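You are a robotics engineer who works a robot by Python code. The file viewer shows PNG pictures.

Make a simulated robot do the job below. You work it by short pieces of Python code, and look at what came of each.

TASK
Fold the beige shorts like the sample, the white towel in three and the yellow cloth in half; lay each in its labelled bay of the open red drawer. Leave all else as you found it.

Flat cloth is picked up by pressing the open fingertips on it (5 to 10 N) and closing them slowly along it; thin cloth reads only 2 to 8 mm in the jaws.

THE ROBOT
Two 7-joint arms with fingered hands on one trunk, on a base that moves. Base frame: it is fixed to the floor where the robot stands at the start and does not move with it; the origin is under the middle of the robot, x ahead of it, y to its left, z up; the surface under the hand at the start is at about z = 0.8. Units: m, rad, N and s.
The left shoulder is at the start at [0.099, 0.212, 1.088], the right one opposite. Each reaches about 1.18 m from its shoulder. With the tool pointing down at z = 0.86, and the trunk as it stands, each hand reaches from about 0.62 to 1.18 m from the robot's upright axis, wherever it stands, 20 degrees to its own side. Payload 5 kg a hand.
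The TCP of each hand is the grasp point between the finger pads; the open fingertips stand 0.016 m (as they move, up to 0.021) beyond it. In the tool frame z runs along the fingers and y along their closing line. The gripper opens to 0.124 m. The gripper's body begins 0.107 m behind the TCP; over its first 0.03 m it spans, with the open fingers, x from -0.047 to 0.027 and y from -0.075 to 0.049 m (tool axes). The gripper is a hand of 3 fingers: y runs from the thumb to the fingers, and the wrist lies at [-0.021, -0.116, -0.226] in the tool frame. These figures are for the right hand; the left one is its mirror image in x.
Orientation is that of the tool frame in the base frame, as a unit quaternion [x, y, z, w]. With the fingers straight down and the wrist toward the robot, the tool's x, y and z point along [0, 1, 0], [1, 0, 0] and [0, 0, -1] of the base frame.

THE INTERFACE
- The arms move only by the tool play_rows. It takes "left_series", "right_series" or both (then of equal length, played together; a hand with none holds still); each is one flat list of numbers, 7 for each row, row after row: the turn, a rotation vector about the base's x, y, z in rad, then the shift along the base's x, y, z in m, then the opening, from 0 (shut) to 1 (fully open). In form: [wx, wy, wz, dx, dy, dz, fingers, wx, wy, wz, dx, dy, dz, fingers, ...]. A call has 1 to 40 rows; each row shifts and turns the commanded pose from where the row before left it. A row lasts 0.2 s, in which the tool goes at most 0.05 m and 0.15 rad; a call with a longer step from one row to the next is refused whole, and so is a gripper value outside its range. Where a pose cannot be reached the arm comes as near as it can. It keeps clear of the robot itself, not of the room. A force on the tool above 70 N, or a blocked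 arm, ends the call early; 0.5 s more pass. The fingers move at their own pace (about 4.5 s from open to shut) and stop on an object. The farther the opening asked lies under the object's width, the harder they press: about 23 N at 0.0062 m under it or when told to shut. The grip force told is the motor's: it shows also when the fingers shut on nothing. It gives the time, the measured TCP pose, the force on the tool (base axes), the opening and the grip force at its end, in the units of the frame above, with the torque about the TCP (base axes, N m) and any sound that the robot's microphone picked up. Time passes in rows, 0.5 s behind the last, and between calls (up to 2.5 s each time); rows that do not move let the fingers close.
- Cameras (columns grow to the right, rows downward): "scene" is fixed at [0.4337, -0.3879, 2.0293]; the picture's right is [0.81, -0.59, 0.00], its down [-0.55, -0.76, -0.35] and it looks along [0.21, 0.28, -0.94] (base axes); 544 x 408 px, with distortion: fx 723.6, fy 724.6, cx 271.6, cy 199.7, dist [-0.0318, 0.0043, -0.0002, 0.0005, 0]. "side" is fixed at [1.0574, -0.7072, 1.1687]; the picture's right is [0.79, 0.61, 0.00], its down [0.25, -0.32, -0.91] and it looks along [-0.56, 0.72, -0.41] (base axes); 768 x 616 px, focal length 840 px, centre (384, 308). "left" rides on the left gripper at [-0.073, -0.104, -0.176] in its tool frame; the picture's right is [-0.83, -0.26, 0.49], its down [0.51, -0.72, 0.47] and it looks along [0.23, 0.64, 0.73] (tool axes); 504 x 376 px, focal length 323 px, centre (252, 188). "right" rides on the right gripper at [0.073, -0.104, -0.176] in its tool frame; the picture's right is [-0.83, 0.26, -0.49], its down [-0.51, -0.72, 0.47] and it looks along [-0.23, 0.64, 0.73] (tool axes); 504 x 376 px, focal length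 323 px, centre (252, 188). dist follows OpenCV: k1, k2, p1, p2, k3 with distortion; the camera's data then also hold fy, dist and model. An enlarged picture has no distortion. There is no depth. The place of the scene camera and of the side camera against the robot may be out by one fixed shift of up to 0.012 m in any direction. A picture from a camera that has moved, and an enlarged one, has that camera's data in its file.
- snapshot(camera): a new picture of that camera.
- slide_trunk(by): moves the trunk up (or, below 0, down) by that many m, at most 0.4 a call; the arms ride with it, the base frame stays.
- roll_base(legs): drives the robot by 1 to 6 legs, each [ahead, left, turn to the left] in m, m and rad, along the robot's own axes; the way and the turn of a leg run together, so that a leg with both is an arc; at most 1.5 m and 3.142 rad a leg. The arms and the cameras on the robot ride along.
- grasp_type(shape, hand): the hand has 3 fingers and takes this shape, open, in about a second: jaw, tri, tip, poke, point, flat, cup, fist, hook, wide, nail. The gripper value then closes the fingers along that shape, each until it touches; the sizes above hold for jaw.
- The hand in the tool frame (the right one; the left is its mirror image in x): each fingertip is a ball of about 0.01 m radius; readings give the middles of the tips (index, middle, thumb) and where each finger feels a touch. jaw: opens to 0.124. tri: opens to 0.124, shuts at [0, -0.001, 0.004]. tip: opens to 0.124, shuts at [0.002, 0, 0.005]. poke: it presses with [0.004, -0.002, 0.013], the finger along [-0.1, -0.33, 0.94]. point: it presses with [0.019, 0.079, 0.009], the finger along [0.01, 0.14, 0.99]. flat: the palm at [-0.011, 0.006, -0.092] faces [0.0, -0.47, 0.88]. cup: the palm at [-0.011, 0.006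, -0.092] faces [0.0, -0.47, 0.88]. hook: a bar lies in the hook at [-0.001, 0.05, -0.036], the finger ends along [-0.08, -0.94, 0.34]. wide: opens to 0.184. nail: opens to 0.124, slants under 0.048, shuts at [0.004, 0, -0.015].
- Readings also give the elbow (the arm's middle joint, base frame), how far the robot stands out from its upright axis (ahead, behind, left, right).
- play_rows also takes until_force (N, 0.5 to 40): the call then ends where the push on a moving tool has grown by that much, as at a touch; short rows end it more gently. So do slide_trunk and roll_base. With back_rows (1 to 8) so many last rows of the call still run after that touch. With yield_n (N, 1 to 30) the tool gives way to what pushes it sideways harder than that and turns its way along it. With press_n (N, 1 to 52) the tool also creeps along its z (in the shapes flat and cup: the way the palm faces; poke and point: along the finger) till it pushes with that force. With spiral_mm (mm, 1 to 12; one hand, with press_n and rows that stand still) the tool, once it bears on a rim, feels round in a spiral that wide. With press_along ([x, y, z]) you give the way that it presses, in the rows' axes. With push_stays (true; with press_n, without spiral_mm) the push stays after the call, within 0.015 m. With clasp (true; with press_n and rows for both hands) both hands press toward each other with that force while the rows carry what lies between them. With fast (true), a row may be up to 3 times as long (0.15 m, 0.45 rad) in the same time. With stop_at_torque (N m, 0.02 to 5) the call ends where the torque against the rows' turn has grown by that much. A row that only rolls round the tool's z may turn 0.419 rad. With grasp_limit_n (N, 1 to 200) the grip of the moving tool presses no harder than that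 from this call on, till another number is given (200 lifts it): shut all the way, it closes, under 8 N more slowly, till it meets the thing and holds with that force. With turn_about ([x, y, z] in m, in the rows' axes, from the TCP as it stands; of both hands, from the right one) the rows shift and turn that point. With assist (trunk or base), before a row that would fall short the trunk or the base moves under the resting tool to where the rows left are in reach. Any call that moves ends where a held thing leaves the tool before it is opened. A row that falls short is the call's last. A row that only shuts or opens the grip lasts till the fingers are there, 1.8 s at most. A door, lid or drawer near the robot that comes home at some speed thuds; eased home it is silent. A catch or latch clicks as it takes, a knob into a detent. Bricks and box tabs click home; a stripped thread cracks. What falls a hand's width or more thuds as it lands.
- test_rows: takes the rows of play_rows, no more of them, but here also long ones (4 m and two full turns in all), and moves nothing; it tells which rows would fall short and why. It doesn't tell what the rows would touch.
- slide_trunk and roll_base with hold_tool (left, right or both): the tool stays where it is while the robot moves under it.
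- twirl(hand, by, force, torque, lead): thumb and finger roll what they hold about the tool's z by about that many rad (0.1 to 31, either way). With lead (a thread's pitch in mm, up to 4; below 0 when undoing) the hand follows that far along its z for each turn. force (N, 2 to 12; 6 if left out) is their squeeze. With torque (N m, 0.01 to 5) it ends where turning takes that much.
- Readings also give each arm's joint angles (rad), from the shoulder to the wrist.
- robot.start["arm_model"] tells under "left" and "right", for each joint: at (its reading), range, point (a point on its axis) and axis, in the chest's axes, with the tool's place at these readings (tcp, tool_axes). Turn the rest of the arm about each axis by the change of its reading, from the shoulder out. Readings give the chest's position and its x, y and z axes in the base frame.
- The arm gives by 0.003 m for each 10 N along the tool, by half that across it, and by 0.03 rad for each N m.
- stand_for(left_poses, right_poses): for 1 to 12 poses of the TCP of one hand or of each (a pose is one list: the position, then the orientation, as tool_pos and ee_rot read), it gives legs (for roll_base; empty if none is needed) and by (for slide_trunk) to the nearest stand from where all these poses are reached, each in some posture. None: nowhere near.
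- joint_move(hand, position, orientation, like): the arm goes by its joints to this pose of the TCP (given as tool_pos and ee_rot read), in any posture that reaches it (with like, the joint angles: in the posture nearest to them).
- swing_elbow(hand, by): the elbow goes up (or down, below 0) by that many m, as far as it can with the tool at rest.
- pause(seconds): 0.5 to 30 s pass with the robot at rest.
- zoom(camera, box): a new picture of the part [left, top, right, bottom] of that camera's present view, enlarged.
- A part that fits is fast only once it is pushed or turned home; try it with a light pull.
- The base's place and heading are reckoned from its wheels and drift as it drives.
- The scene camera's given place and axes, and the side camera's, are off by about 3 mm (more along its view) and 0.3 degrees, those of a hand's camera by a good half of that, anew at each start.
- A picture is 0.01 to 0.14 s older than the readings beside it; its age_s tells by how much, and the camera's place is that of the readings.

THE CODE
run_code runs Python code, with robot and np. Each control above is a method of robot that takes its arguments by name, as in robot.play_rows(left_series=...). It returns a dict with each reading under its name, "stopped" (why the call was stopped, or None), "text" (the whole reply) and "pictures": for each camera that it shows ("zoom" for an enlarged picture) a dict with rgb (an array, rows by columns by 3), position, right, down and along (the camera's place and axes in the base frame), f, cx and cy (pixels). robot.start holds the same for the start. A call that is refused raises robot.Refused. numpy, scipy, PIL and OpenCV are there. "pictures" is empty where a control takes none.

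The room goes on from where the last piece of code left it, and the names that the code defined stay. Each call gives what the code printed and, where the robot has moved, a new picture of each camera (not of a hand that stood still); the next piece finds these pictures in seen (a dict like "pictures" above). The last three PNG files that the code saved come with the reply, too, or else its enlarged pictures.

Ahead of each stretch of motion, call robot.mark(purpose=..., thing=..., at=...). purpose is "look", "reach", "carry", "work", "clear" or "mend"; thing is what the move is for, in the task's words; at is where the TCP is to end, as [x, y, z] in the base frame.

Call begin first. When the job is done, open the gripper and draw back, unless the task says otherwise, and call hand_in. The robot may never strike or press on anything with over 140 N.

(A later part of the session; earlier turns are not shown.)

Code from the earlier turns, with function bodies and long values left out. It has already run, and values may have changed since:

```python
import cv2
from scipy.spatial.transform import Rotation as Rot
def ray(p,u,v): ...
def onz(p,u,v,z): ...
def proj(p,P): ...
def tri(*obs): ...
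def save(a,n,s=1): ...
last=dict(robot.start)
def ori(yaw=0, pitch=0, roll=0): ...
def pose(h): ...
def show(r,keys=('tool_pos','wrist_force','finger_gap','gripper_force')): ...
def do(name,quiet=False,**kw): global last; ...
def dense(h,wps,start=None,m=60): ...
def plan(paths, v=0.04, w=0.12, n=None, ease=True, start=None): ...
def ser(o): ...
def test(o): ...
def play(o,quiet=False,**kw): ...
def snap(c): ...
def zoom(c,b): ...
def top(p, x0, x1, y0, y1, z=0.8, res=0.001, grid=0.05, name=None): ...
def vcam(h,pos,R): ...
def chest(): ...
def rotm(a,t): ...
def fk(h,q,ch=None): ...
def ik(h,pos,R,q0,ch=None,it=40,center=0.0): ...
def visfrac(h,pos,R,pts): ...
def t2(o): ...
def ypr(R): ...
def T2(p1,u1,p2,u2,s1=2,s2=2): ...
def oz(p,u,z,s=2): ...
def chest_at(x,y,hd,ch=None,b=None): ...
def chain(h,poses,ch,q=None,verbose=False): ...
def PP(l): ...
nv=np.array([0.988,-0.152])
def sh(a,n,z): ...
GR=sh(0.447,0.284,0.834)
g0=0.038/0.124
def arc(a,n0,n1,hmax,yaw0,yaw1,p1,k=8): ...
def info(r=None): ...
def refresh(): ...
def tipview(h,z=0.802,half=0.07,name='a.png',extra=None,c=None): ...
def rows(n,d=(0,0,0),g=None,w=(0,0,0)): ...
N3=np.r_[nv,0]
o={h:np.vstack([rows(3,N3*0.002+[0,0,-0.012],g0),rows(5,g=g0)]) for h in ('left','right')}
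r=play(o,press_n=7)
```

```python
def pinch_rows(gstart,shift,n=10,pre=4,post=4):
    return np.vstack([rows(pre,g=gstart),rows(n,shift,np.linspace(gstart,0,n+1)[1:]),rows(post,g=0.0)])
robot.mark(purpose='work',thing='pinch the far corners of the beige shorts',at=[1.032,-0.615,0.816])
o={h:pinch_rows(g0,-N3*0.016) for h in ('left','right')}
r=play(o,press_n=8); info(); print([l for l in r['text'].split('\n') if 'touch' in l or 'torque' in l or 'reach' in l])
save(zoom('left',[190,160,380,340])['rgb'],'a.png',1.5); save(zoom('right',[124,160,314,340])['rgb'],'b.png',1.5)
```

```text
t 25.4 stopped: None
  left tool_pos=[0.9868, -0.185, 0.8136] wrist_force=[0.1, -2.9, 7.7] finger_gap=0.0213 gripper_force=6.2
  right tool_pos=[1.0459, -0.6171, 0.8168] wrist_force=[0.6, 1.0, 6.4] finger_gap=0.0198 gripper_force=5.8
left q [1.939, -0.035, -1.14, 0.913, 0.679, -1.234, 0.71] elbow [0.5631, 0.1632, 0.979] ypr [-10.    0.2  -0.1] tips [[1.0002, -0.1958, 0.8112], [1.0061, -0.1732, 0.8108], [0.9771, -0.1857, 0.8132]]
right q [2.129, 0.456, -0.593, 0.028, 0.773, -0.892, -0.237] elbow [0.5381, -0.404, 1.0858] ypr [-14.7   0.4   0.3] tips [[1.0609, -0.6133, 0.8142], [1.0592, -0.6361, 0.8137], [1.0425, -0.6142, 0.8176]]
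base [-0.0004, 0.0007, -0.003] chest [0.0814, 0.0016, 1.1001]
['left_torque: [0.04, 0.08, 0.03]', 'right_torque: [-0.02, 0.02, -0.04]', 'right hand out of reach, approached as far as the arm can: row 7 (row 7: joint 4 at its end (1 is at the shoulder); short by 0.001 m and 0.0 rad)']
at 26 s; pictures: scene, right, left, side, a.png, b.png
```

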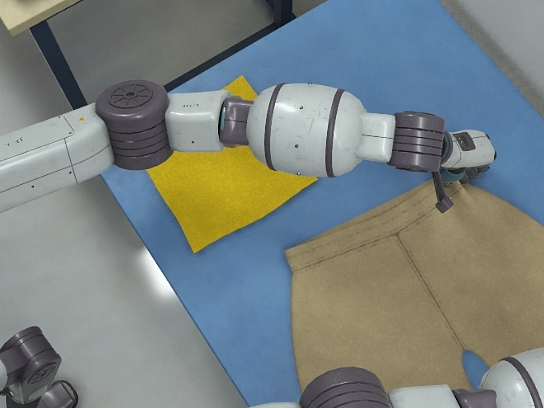

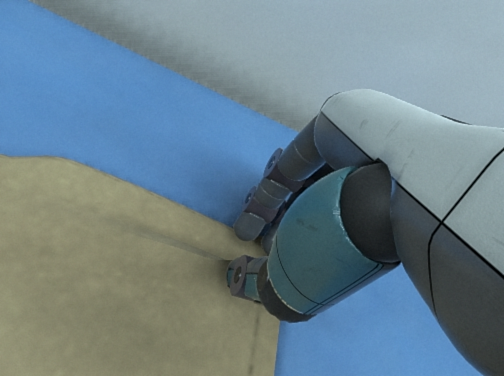

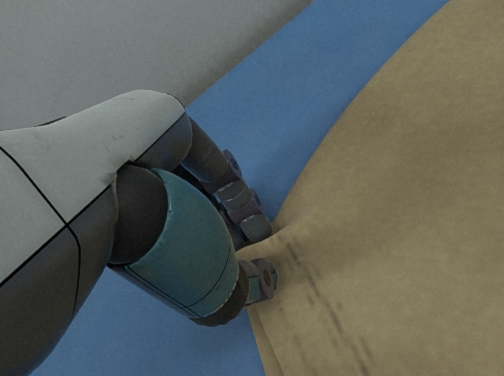

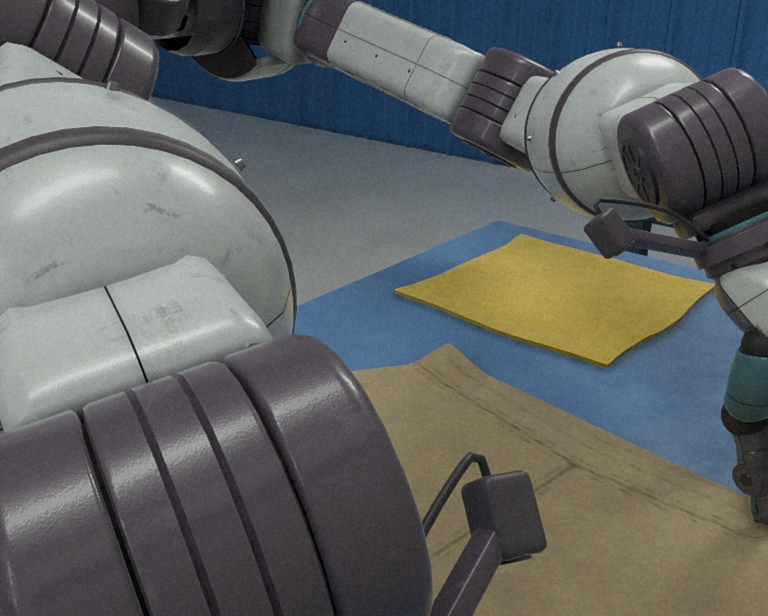

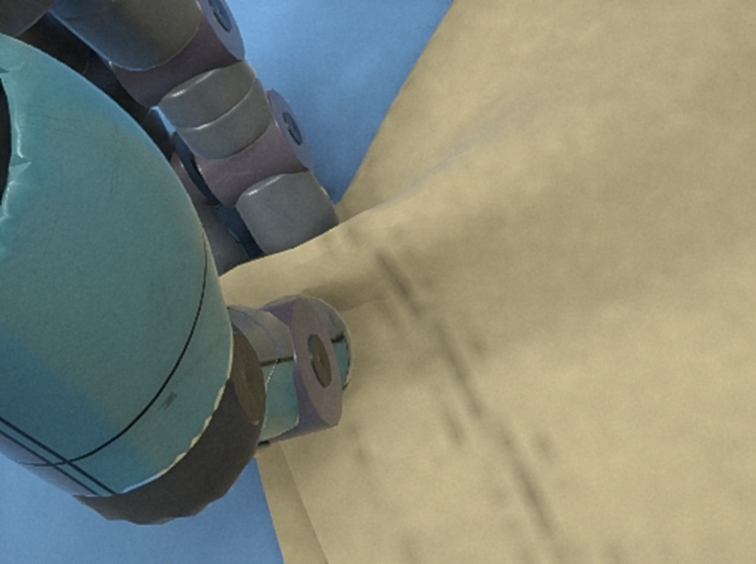

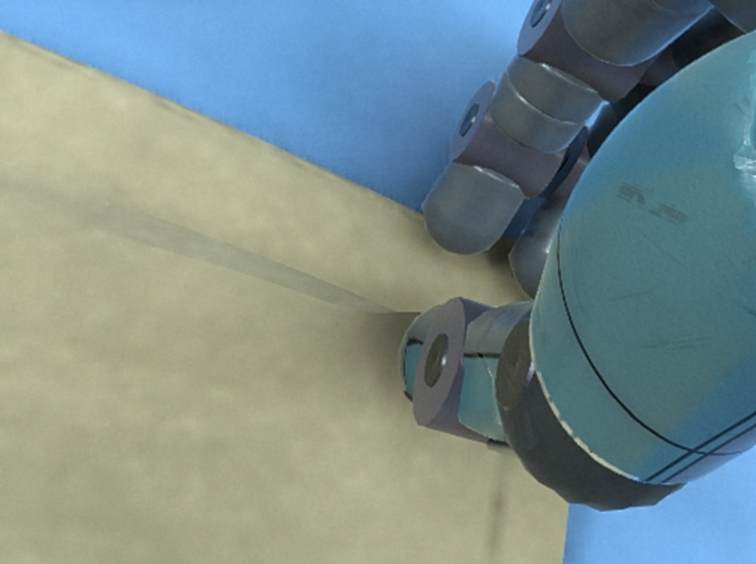

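```python
def pw(yaw,deg): return Rot.from_euler('z',yaw,degrees=True).apply([0,-np.radians(deg),0])
o={'left':np.vstack([rows(5,-N3*0.006,[0.16,0.12,0.08,0.04,0]),rows(4,g=0.0)]),
   'right':np.vstack([rows(2,-N3*0.005,[0.16,0.12],pw(-15,2)),rows(3,-N3*0.004,[0.08,0.04,0]),rows(4,g=0.0)])}
r=play(o,press_n=8); info(); print([l for l in r['text'].split('\n') if 'touch' in l or 'torque' in l or 'reach' in l])
save(zoom('left',[190,160,380,340])['rgb'],'a.png',1.5); save(zoom('right',[124,160,314,340])['rgb'],'b.png',1.5)
```

```text
t 26.9 stopped: None
  left tool_pos=[0.9855, -0.1852, 0.8154] wrist_force=[1.7, -1.2, 9.5] finger_gap=0.0205 gripper_force=0.0
  right tool_pos=[1.0454, -0.6182, 0.8173] wrist_force=[1.3, 0.8, 7.5] finger_gap=0.0186 gripper_force=0.0
left q [1.939, -0.033, -1.138, 0.915, 0.681, -1.237, 0.709] elbow [0.563, 0.1631, 0.9802] ypr [-10.    0.1  -0.1] tips [[1.0027, -0.196, 0.8115], [1.0062, -0.1731, 0.8112], [0.9692, -0.1819, 0.8135]]
right q [2.112, 0.466, -0.597, 0.066, 0.768, -0.908, -0.216] elbow [0.5358, -0.408, 1.08] ypr [-14.7   0.2   0.1] tips [[1.0654, -0.6155, 0.8128], [1.06, -0.6374, 0.8129], [1.0287, -0.6118, 0.8146]]
base [-0.0004, 0.0006, -0.003] chest [0.0807, 0.0009, 1.1004]
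['left_torque: [0.05, 0.14, 0.01]', 'right_torque: [0.02, 0.08, 0.0]', 'right hand out of reach, approached as far as the arm can: row 1 (row 1: joint 4 at its end (1 is at the shoulder); short by 0.002 m and 0.017 rad)']
at 28 s; pictures: scene, right, left, side, a.png, b.png
```

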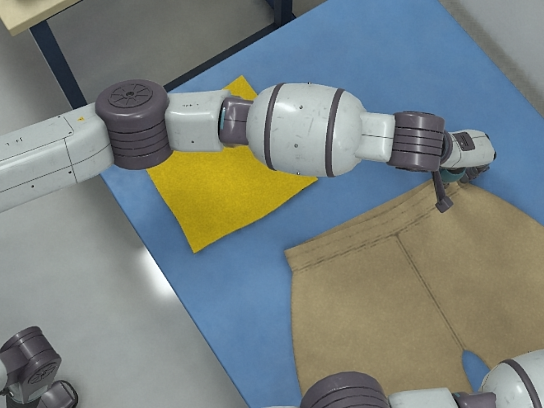

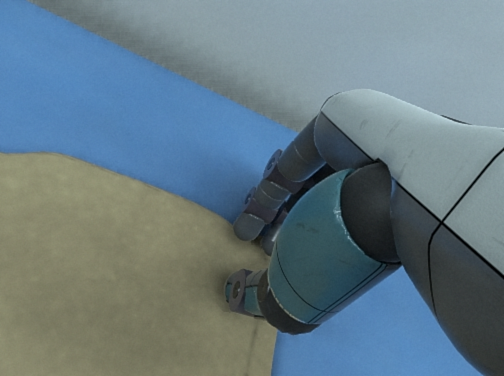

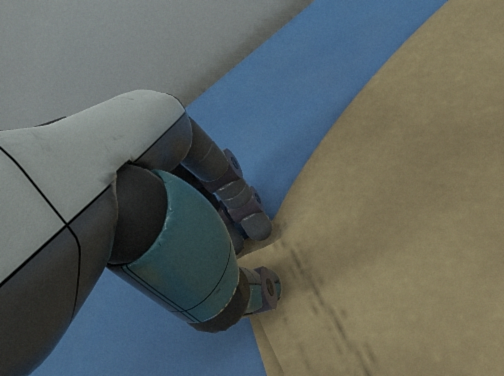

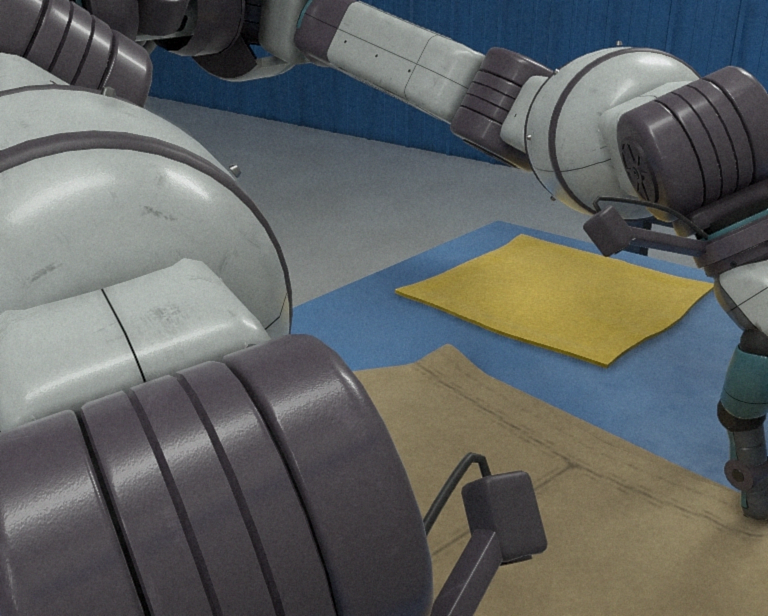

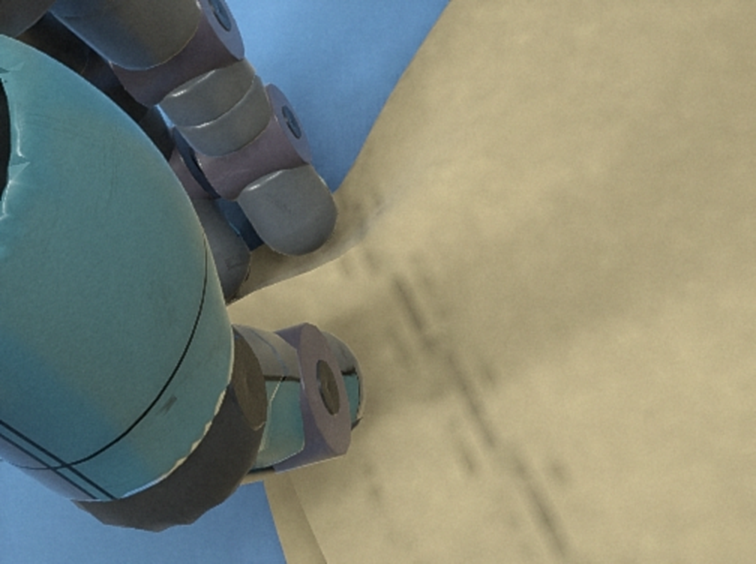

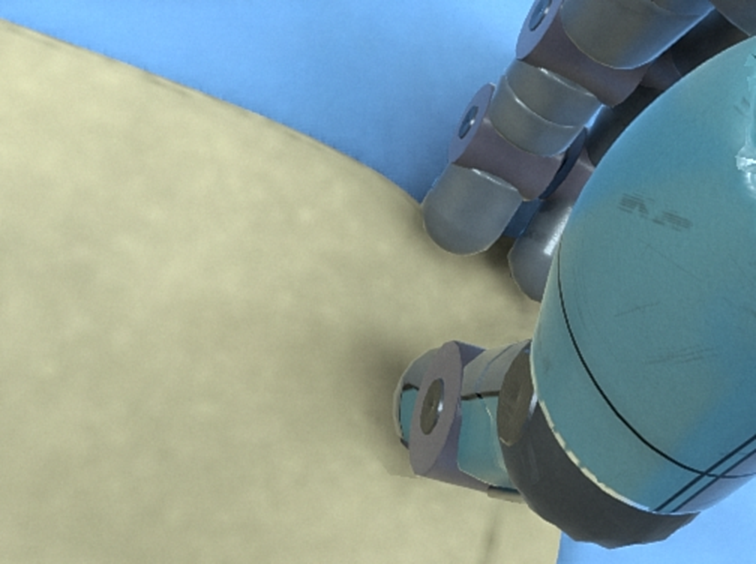

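```python
q=np.array(last['right_joint angles'])
for q4 in (0.03,0.07,0.12,0.17,0.25,0.35,0.5):
    qq=q.copy();qq[3]=q4; a_=fk('right',qq); print(q4,np.linalg.norm(a_[3][5]-a_[3][1]).round(4))
for nm,rw in [('in 5mm',rows(1,-N3*0.005,0.16)),('in 10mm',rows(1,-N3*0.01,0.16)),('pitch3',rows(1,(0,0,0),0.16,pw(-15,3))),('pitch5',rows(1,(0,0,0),0.16,pw(-15,5))),('yaw-8',rows(1,(0,0,0),0.16,(0,0,-0.14))),('up',rows(1,(0,0,0.01),0.16)),('lift',rows(3,-N3*0.04+[0,0,0.05],0.16,pw(-15,5)))]:
    print(nm,t2({'right':rw}))
```

```text
0.03 0.9208
0.07 0.9218
0.12 0.9225
0.17 0.9227
0.25 0.9217
0.35 0.9184
0.5 0.9091
in 5mm right hand would fall short: row 1 (row 1: joint 4 at its end (1 is at the shoulder); short by 0.006 m and 0.0 rad; another posture of the arm reaches the last pose; with assist the robot looks for a place from which the rows are in reach)
in 10mm right hand would fall short: row 1 (row 1: joint 4 at its end (1 is at the shoulder); short by 0.011 m and 0.0 rad; another posture of the arm reaches the last pose; with assist the robot looks for a place from which the rows are in reach)
pitch3 right hand would fall short: row 1 (row 1: joint 4 at its end (1 is at the shoulder); short by 0.001 m and 0.052 rad; another posture of the arm reaches the last pose; with assist the robot looks for a place from which the rows are in reach)
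pitch5 right hand would fall short: row 1 (row 1: joint 4 at its end (1 is at the shoulder); short by 0.001 m and 0.087 rad; another posture of the arm reaches the last pose; with assist the robot looks for a place from which the rows are in reach)
yaw-8 right hand would fall short: row 1 (row 1: joint 4 at its end (1 is at the shoulder); short by 0.001 m and 0.14 rad; another posture of the arm reaches the last pose; with assist the robot looks for a place from which the rows are in reach)
up every row is in reach
lift right hand would fall short: row 1, 2, 3 (row 1: joint 4 at its end (1 is at the shoulder); short by 0.022 m and 0.035 rad; another posture of the arm reaches the last pose; with assist the robot looks for a place from which the rows are in reach)
at 28 s; pictures: scene, side
```

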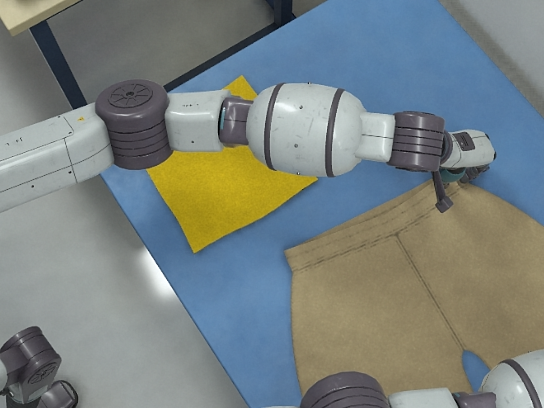

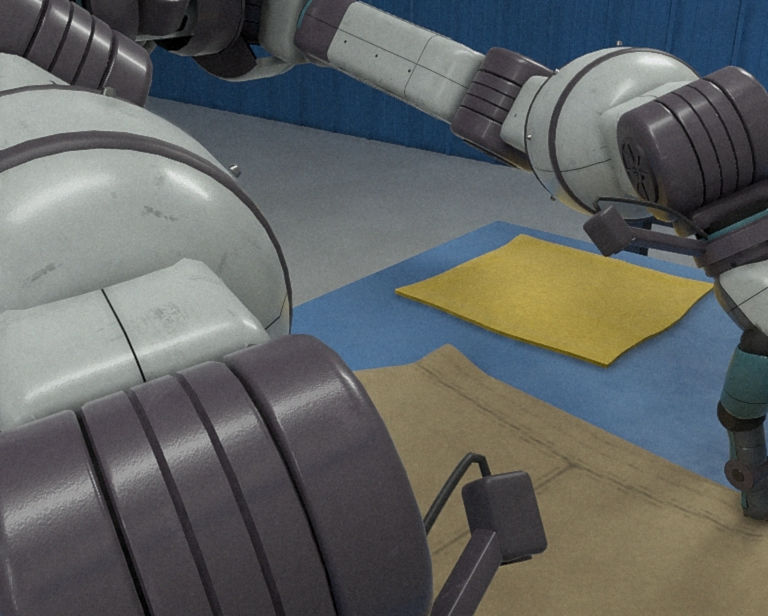

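```python
o={h:np.vstack([rows(4,g=[0.12,0.08,0.04,0]),rows(3,g=0.0)]) for h in ('left','right')}
r=play(o); info(); print([l for l in r['text'].split('\n') if 'touch' in l or 'torque' in l or 'reach' in l])
save(zoom('left',[190,160,380,340])['rgb'],'a.png',1.5); save(zoom('right',[124,160,314,340])['rgb'],'b.png',1.5)
```

```text
t 29.7 stopped: None
  left tool_pos=[0.9853, -0.1856, 0.8151] wrist_force=[0.9, -1.2, 8.8] finger_gap=0.0067 gripper_force=22.8
  right tool_pos=[1.0458, -0.6189, 0.8163] wrist_force=[1.2, -0.3, 6.4] finger_gap=0.003 gripper_force=22.5
left q [1.939, -0.033, -1.138, 0.916, 0.681, -1.237, 0.71] elbow [0.563, 0.1631, 0.9802] ypr [-10.    0.1  -0.1] tips [[0.9947, -0.1964, 0.8112], [0.9969, -0.1718, 0.813], [0.9752, -0.1847, 0.8128]]
right q [2.112, 0.466, -0.595, 0.065, 0.768, -0.906, -0.218] elbow [0.5361, -0.4088, 1.0801] ypr [-14.8   0.4   0.1] tips [[1.0538, -0.6118, 0.812], [1.0499, -0.6353, 0.8129], [1.0376, -0.6157, 0.8149]]
base [-0.0004, 0.0006, -0.003] chest [0.0808, 0.0007, 1.1004]
['left_torque: [0.03, 0.1, 0.02]', 'right_torque: [0.03, 0.02, 0.0]']
at 30 s; pictures: scene, right, left, side, a.png, b.png
```

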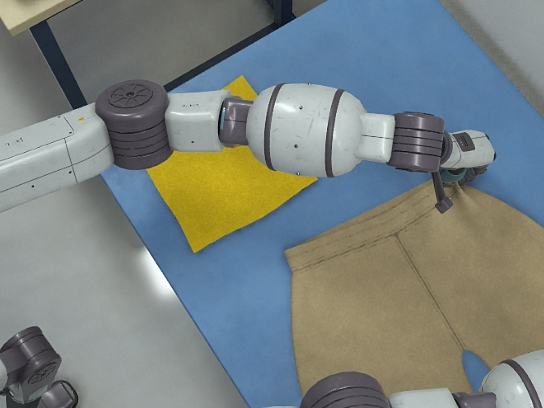

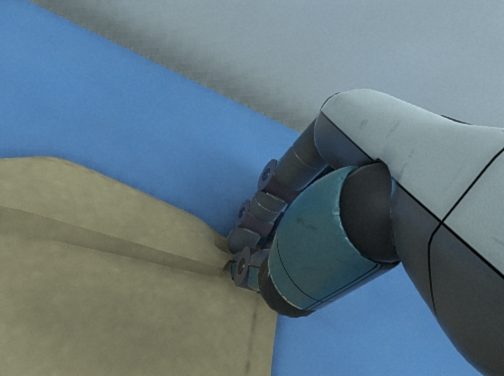

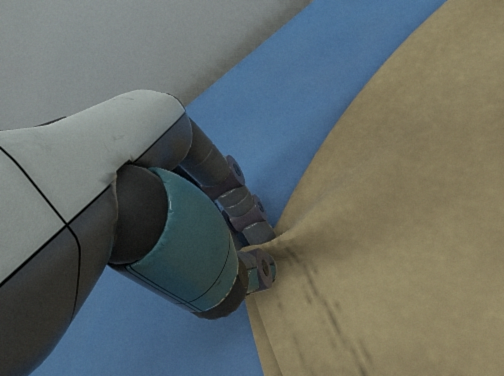

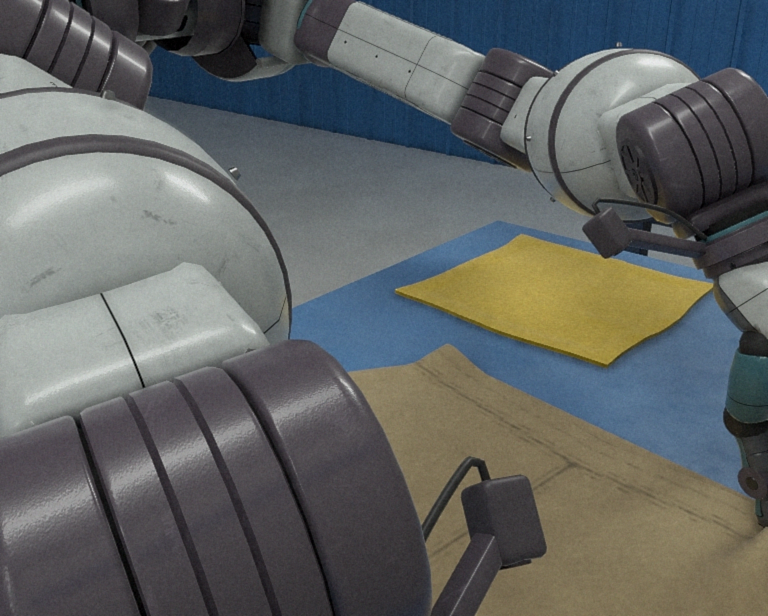

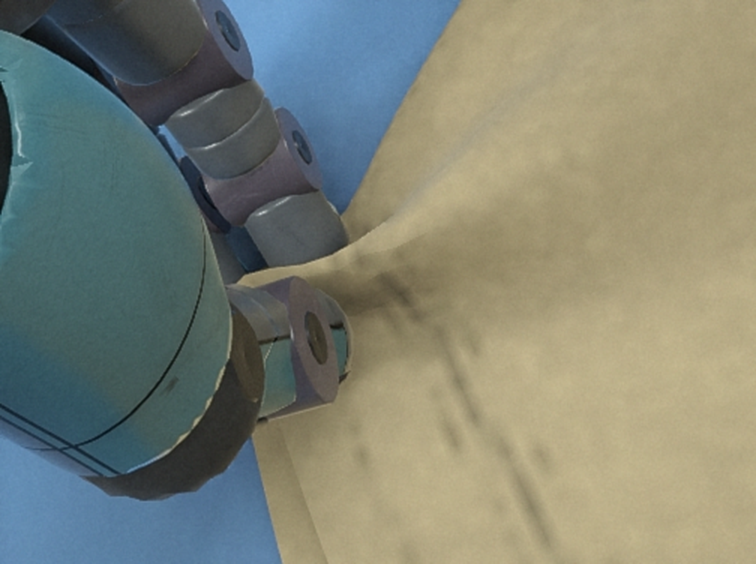

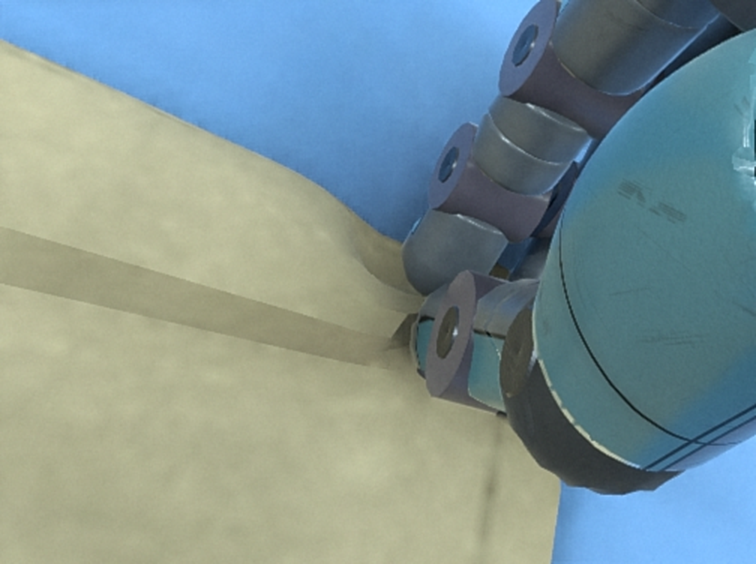

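```python
robot.mark(purpose='work',thing='fold the beige shorts leg on leg',at=[1.046,-0.619,0.856])
o={'left':rows(4,np.array([0,0,0.03])-N3*0.004,0.0),'right':rows(4,(0,0,0.04),0.0)}
print(t2(o))
r=play(o); info(); print([l for l in r['text'].split('\n') if 'touch' in l or 'reach' in l])
save(zoom('left',[190,160,380,340])['rgb'],'a.png',1.5); save(zoom('right',[124,160,314,340])['rgb'],'b.png',1.5)
```

```text
every row is in reach
t 31.2 stopped: None
  left tool_pos=[0.9823, -0.1849, 0.8408] wrist_force=[0.3, -1.5, -0.3] finger_gap=0.0017 gripper_force=23.0
  right tool_pos=[1.047, -0.62, 0.8513] wrist_force=[-0.1, 0.7, -0.6] finger_gap=0.0002 gripper_force=23.5
left q [1.96, -0.026, -1.121, 0.946, 0.688, -1.283, 0.71] elbow [0.5659, 0.1672, 0.9901] ypr [-10.   -0.1   0.1] tips [[0.9903, -0.1961, 0.8361], [0.9906, -0.1706, 0.8373], [0.9724, -0.1846, 0.8382]]
right q [2.162, 0.463, -0.599, 0.054, 0.749, -0.944, -0.218] elbow [0.5361, -0.4071, 1.1009] ypr [-14.7   0.1   0.1] tips [[1.0533, -0.6158, 0.8476], [1.0496, -0.637, 0.848], [1.039, -0.618, 0.8493]]
base [-0.0005, 0.0006, -0.003] chest [0.0826, -0.0001, 1.1002]
[]
at 32 s; pictures: scene, right, left, side, a.png, b.png
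```

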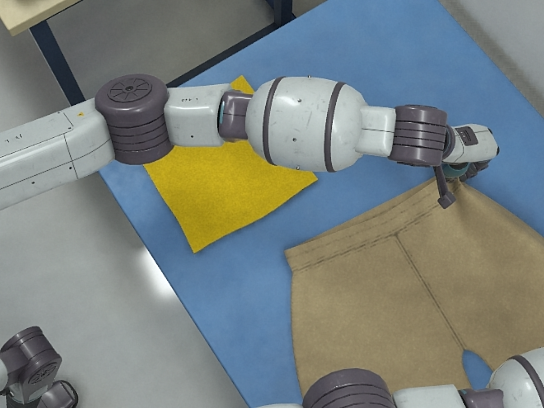

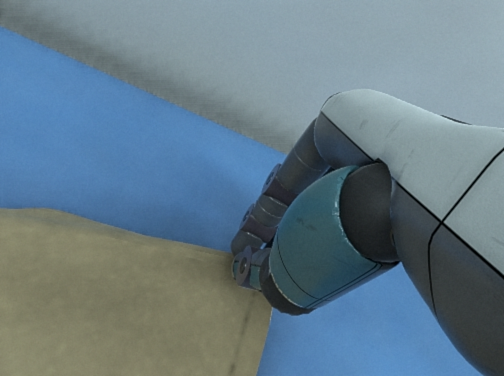

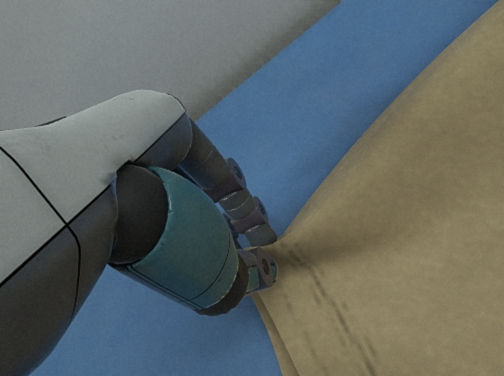

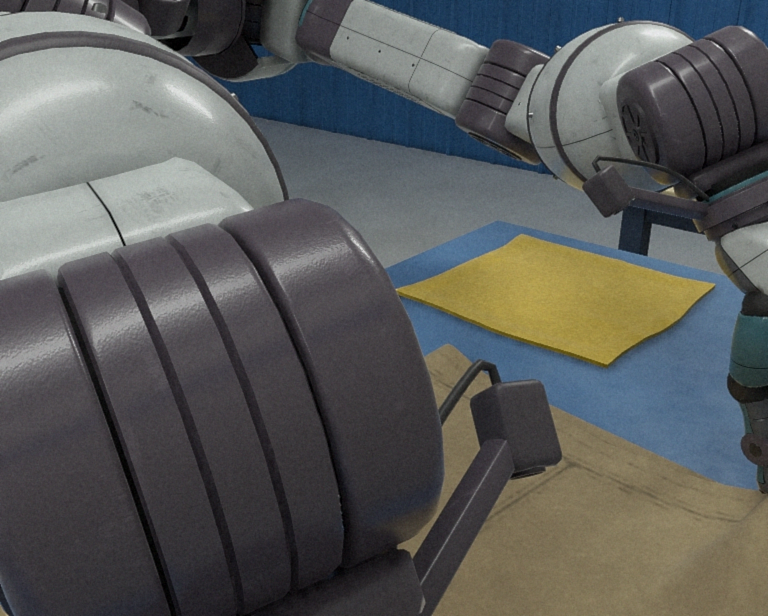

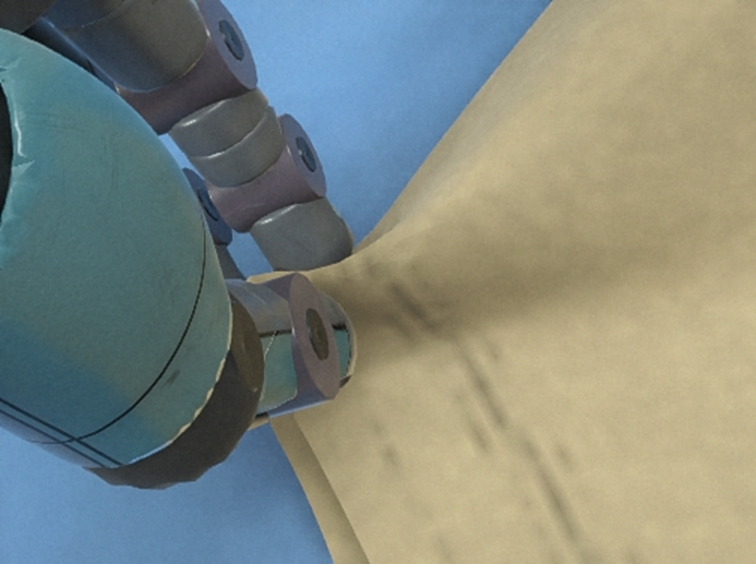

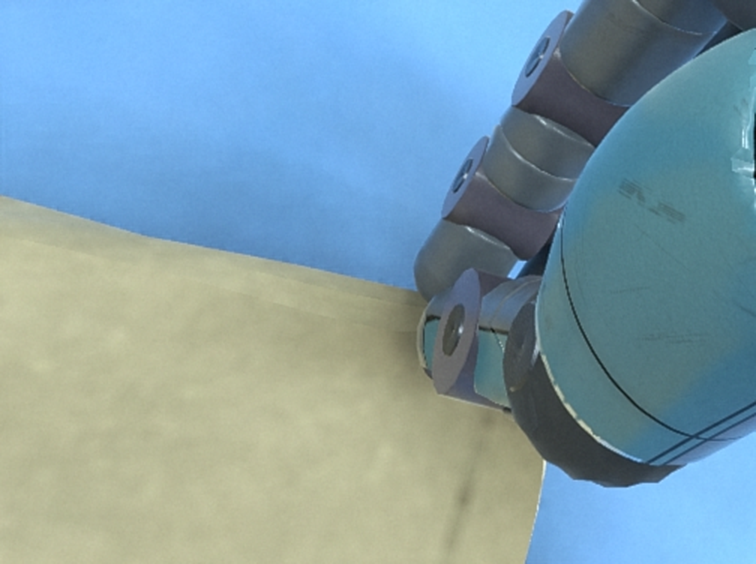

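```python
p=snap('right')
for z in (0.802,0.835): print(z,[onz(p,*uv,z) for uv in [(0,208),(55,209),(120,228),(230,252),(272,308),(258,375)]])
top(p,0.95,1.15,-0.72,-0.42,z=0.802,res=0.0004,grid=0.02,name='a.png')
S1=snap('scene'); top(S1,0.4,1.2,-0.65,0.0,res=0.0008,name='b.png')
```

```text
0.802 [array([ 1.0598, -0.469 ,  0.802 ]), array([ 1.0681, -0.4966,  0.802 ]), array([ 1.0663, -0.5388,  0.802 ]), array([ 1.0694, -0.6254,  0.802 ]), array([ 1.0316, -0.6661,  0.802 ]), array([ 0.9843, -0.6548,  0.802 ])]
0.835 [array([ 1.046 , -0.4769,  0.835 ]), array([ 1.0531, -0.5005,  0.835 ]), array([ 1.0515, -0.5366,  0.835 ]), array([ 1.0541, -0.6105,  0.835 ]), array([ 1.0219, -0.6453,  0.835 ]), array([ 0.9815, -0.6357,  0.835 ])]
at 32 s; pictures: a.png, b.png
```

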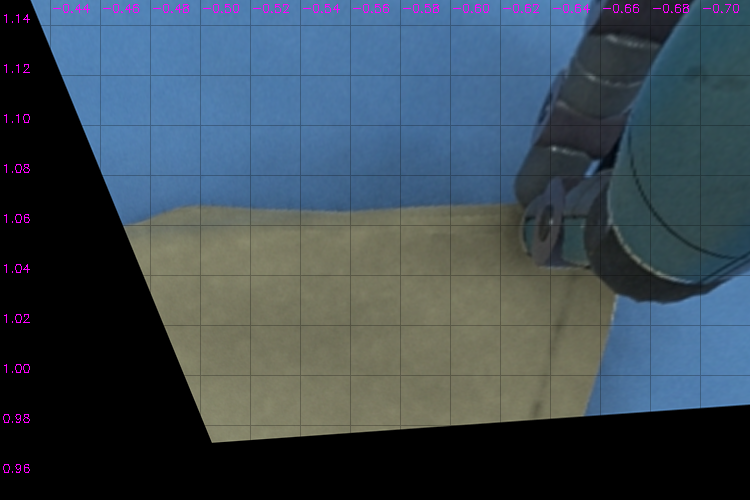

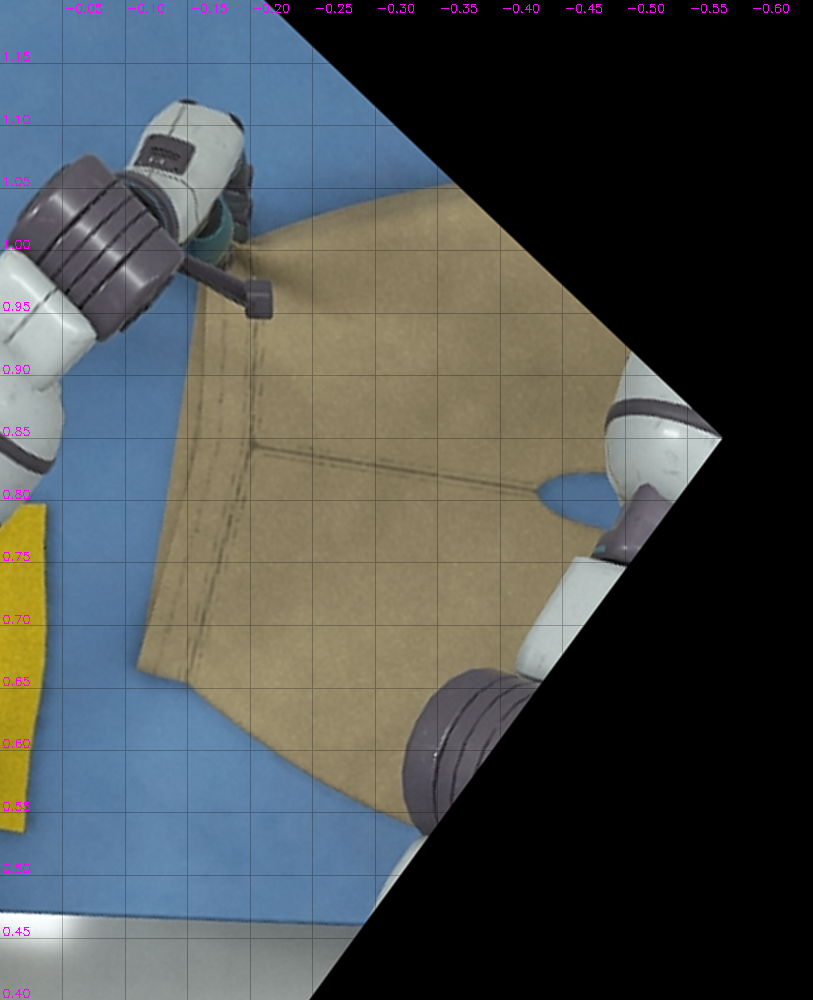

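```python
O=np.array([0.851,-0.137])
p_=sh(0.447,0.25,0.885); R=ori(-14,4)
q0=np.array(last['right_joint angles']); qs=q0.copy(); qs[3]=0.7; qs[0]=1.9; qs[1]=0.7
q,e,m,pt=ik('right',p_,R,qs,center=0.05); print(q,e)
for t in np.linspace(0,1,5): print(fk('right',q0+(q-q0)*t)[0])
robot.mark(purpose='work',thing='fold the beige shorts leg on leg',at=p_.tolist())
r=do('joint_move',hand='right',position=p_.tolist(),orientation=R.as_quat().tolist(),like=q.tolist()); info()
def arc2(a,n0,n1,hmax,yaw0,yaw1,p1,ts,z0=0.818,z1=0.828):
    w=[]
    for t in ts:
        th=np.pi*t; n=(n0+n1)/2+(n0-n1)/2*np.cos(th)
        w.append((sh(a,n,z0+(z1-z0)*t+hmax*np.sin(th)),ori(yaw0+(yaw1-yaw0)*t,p1*min(1,t*1.15))))
    return w
ts=np.linspace(0.16,0.85,8)
AL=arc2(0.028,0.137,-0.134,0.112,-10,-10,38,ts); AR=arc2(0.447,0.264,-0.26,0.215,-15,-9,38,ts)
o=plan({'left':AL,'right':AR},v=0.025); print(len(o['left']),t2(o))
```

```text
[ 1.9105  0.6607 -0.5751  0.6847  0.7458 -1.1328  0.0329] 4.777152350527986e-07
[ 1.0474 -0.6193  0.8513]
[ 1.0508 -0.6239  0.8598]
[ 1.0489 -0.6253  0.8685]
[ 1.0419 -0.623   0.877 ]
[ 1.0301 -0.6166  0.885 ]
t 33.5 stopped: None
  left tool_pos=[0.9822, -0.1849, 0.8404] wrist_force=[0.3, -1.0, -0.3] finger_gap=0.0 gripper_force=23.1
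  right tool_pos=[1.0301, -0.6168, 0.8852] wrist_force=[0.1, 0.6, -0.6] finger_gap=0.0 gripper_force=22.6
left q [1.96, -0.026, -1.121, 0.948, 0.688, -1.283, 0.71] elbow [0.5659, 0.1672, 0.9901] ypr [-10.   -0.1   0.1] tips [[0.9902, -0.1961, 0.8357], [0.99, -0.17, 0.8378], [0.9723, -0.1846, 0.8378]]
right q [1.911, 0.653, -0.555, 0.679, 0.726, -1.141, 0.03] elbow [0.4829, -0.4869, 1.0059] ypr [-14.2   3.8  -0. ] tips [[1.0366, -0.6126, 0.8818], [1.033, -0.6338, 0.8824], [1.0223, -0.6167, 0.8824]]
base [-0.0004, 0.0006, -0.003] chest [0.0829, 0.0, 1.0996]
25 every row is in reach
at 34 s; pictures: scene, right, side
```

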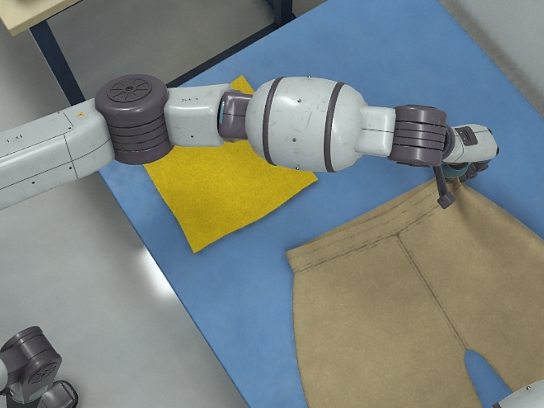

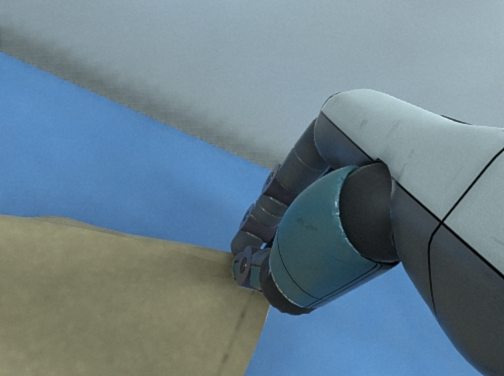

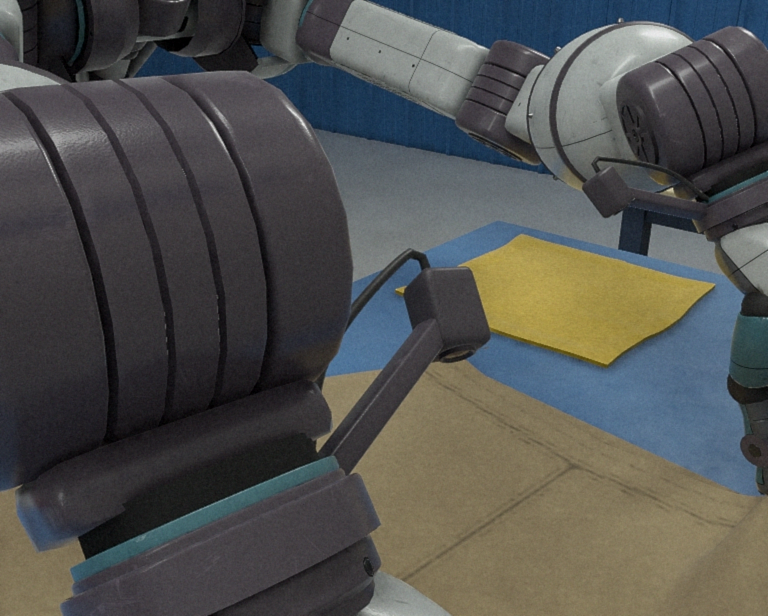

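```python
ts=np.linspace(0.16,0.84,8)
AL=arc2(0.030,0.137,-0.134,0.112,-10,-10,38,ts); AR=arc2(0.444,0.264,-0.26,0.215,-15,-9,38,ts)
o=plan({'left':AL,'right':AR},v=0.025)
robot.mark(purpose='work',thing='fold the beige shorts leg on leg',at=AR[-1][0].tolist())
r=play(o); info(); print([l for l in r['text'].split('\n') if 'touch' in l or 'reach' in l])
S1=snap('scene'); top(S1,0.4,1.2,-0.65,0.0,res=0.0008,name='b.png')
```

```text
t 39.5 stopped: None
  left tool_pos=[0.7307, -0.1491, 0.8806] wrist_force=[0.2, -0.8, -0.4] finger_gap=0.0 gripper_force=23.4
  right tool_pos=[0.5581, -0.5401, 0.9291] wrist_force=[0.6, 0.9, -0.7] finger_gap=0.0 gripper_force=23.0
left q [1.738, 0.353, -1.344, 2.108, -0.056, -1.559, 1.295] elbow [0.5149, 0.3442, 0.8891] ypr [-10.2  36.9  -0.2] tips [[0.7404, -0.1617, 0.8832], [0.7414, -0.1349, 0.8799], [0.7239, -0.1501, 0.8732]]
right q [0.271, 0.686, 0.846, 2.429, 0.782, -1.077, 0.255] elbow [-0.0029, -0.536, 0.7491] ypr [-9.9 36.9 -0.1] tips [[0.5652, -0.5356, 0.9291], [0.5625, -0.5572, 0.9295], [0.553, -0.541, 0.9226]]
base [-0.0005, 0.0006, -0.003] chest [0.0827, 0.0, 1.0996]
[]
at 40 s; pictures: scene, right, left, side, b.png
```

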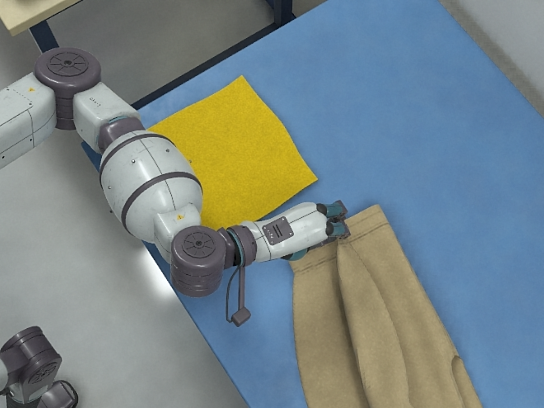

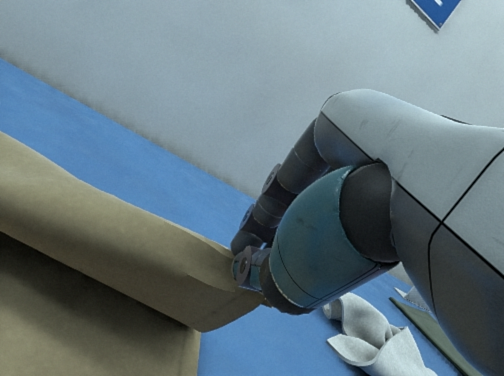

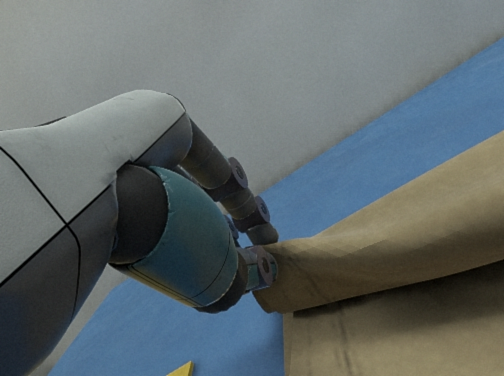

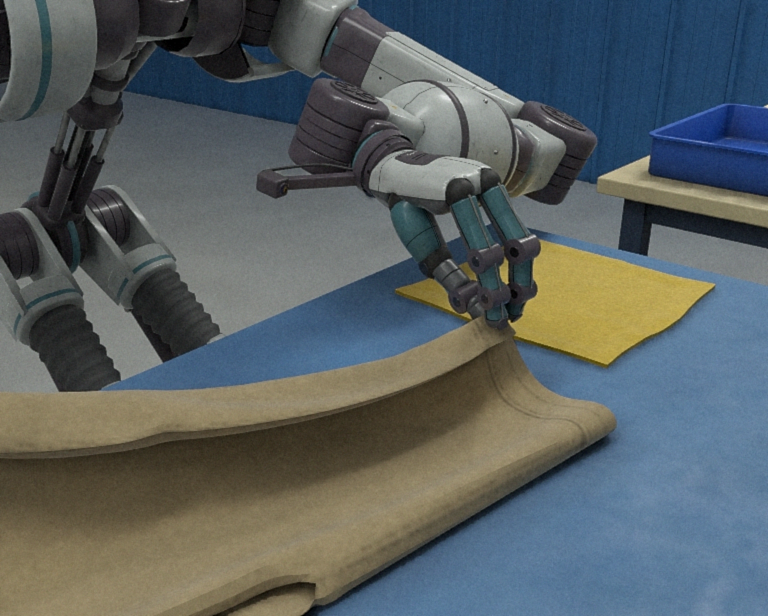

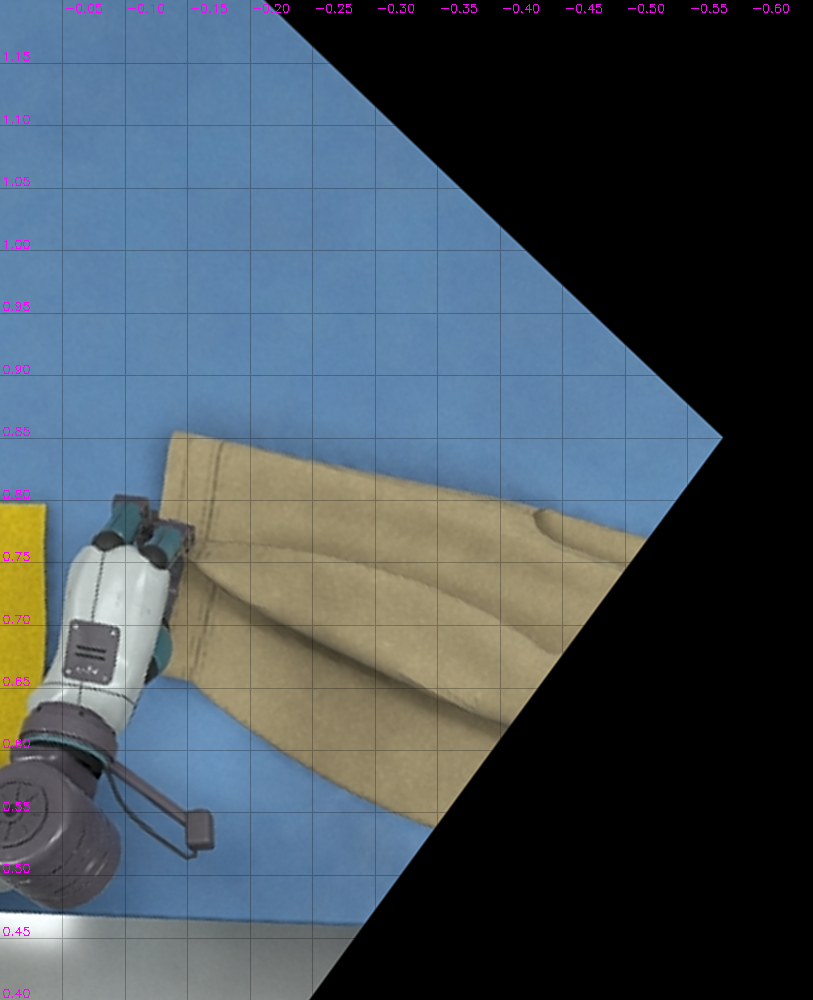

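```python
EL=sh(0.030,-0.135,0.829); ER=sh(0.444,-0.261,0.829)
dn={'left':[(sh(0.03,-0.132,0.855),ori(-10,30),0),(EL,ori(-10,22),0)],'right':[(sh(0.444,-0.255,0.875),ori(-9,30),0),(ER,ori(-9,22),0)]}
rel={'left':[(EL-N3*0.06+[0,0,0.005],ori(-10,12),0.3)],'right':[(ER-N3*0.06+[0,0,0.005],ori(-9,8),0.3)]}
print(t2(plan({h:dn[h]+rel[h] for h in dn},v=0.02)))
o=plan(dn,v=0.015,w=0.05); print(len(o['left']))
robot.mark(purpose='work',thing='fold the beige shorts leg on leg',at=ER.tolist())
r=play(o); info(); print([l for l in r['text'].split('\n') if 'touch' in l or 'reach' in l])
S1=snap('scene'); top(S1,0.4,1.0,-0.65,0.0,res=0.0008,name='b.png')
```

```text
every row is in reach
9
t 42.1 stopped: None
  left tool_pos=[0.7123, -0.1457, 0.83] wrist_force=[0.0, -0.7, 1.0] finger_gap=0.0 gripper_force=23.1
  right tool_pos=[0.526, -0.5362, 0.8299] wrist_force=[0.6, 0.4, 0.9] finger_gap=0.0 gripper_force=22.8
left q [1.705, 0.33, -1.29, 2.068, 0.176, -1.618, 1.243] elbow [0.511, 0.3341, 0.8762] ypr [-10.   22.1   0.1] tips [[0.7219, -0.158, 0.8293], [0.7201, -0.1316, 0.8288], [0.7039, -0.1464, 0.8245]]
right q [0.15, 0.682, 0.808, 2.393, 0.826, -1.162, 0.225] elbow [-0.0429, -0.534, 0.761] ypr [-8.8 22.   0.1] tips [[0.5328, -0.5315, 0.8284], [0.5307, -0.5532, 0.8283], [0.5194, -0.537, 0.8248]]
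base [-0.0004, 0.0006, -0.003] chest [0.0825, 0.0002, 1.0994]
[]
at 42 s; pictures: scene, right, left, side, b.png
```

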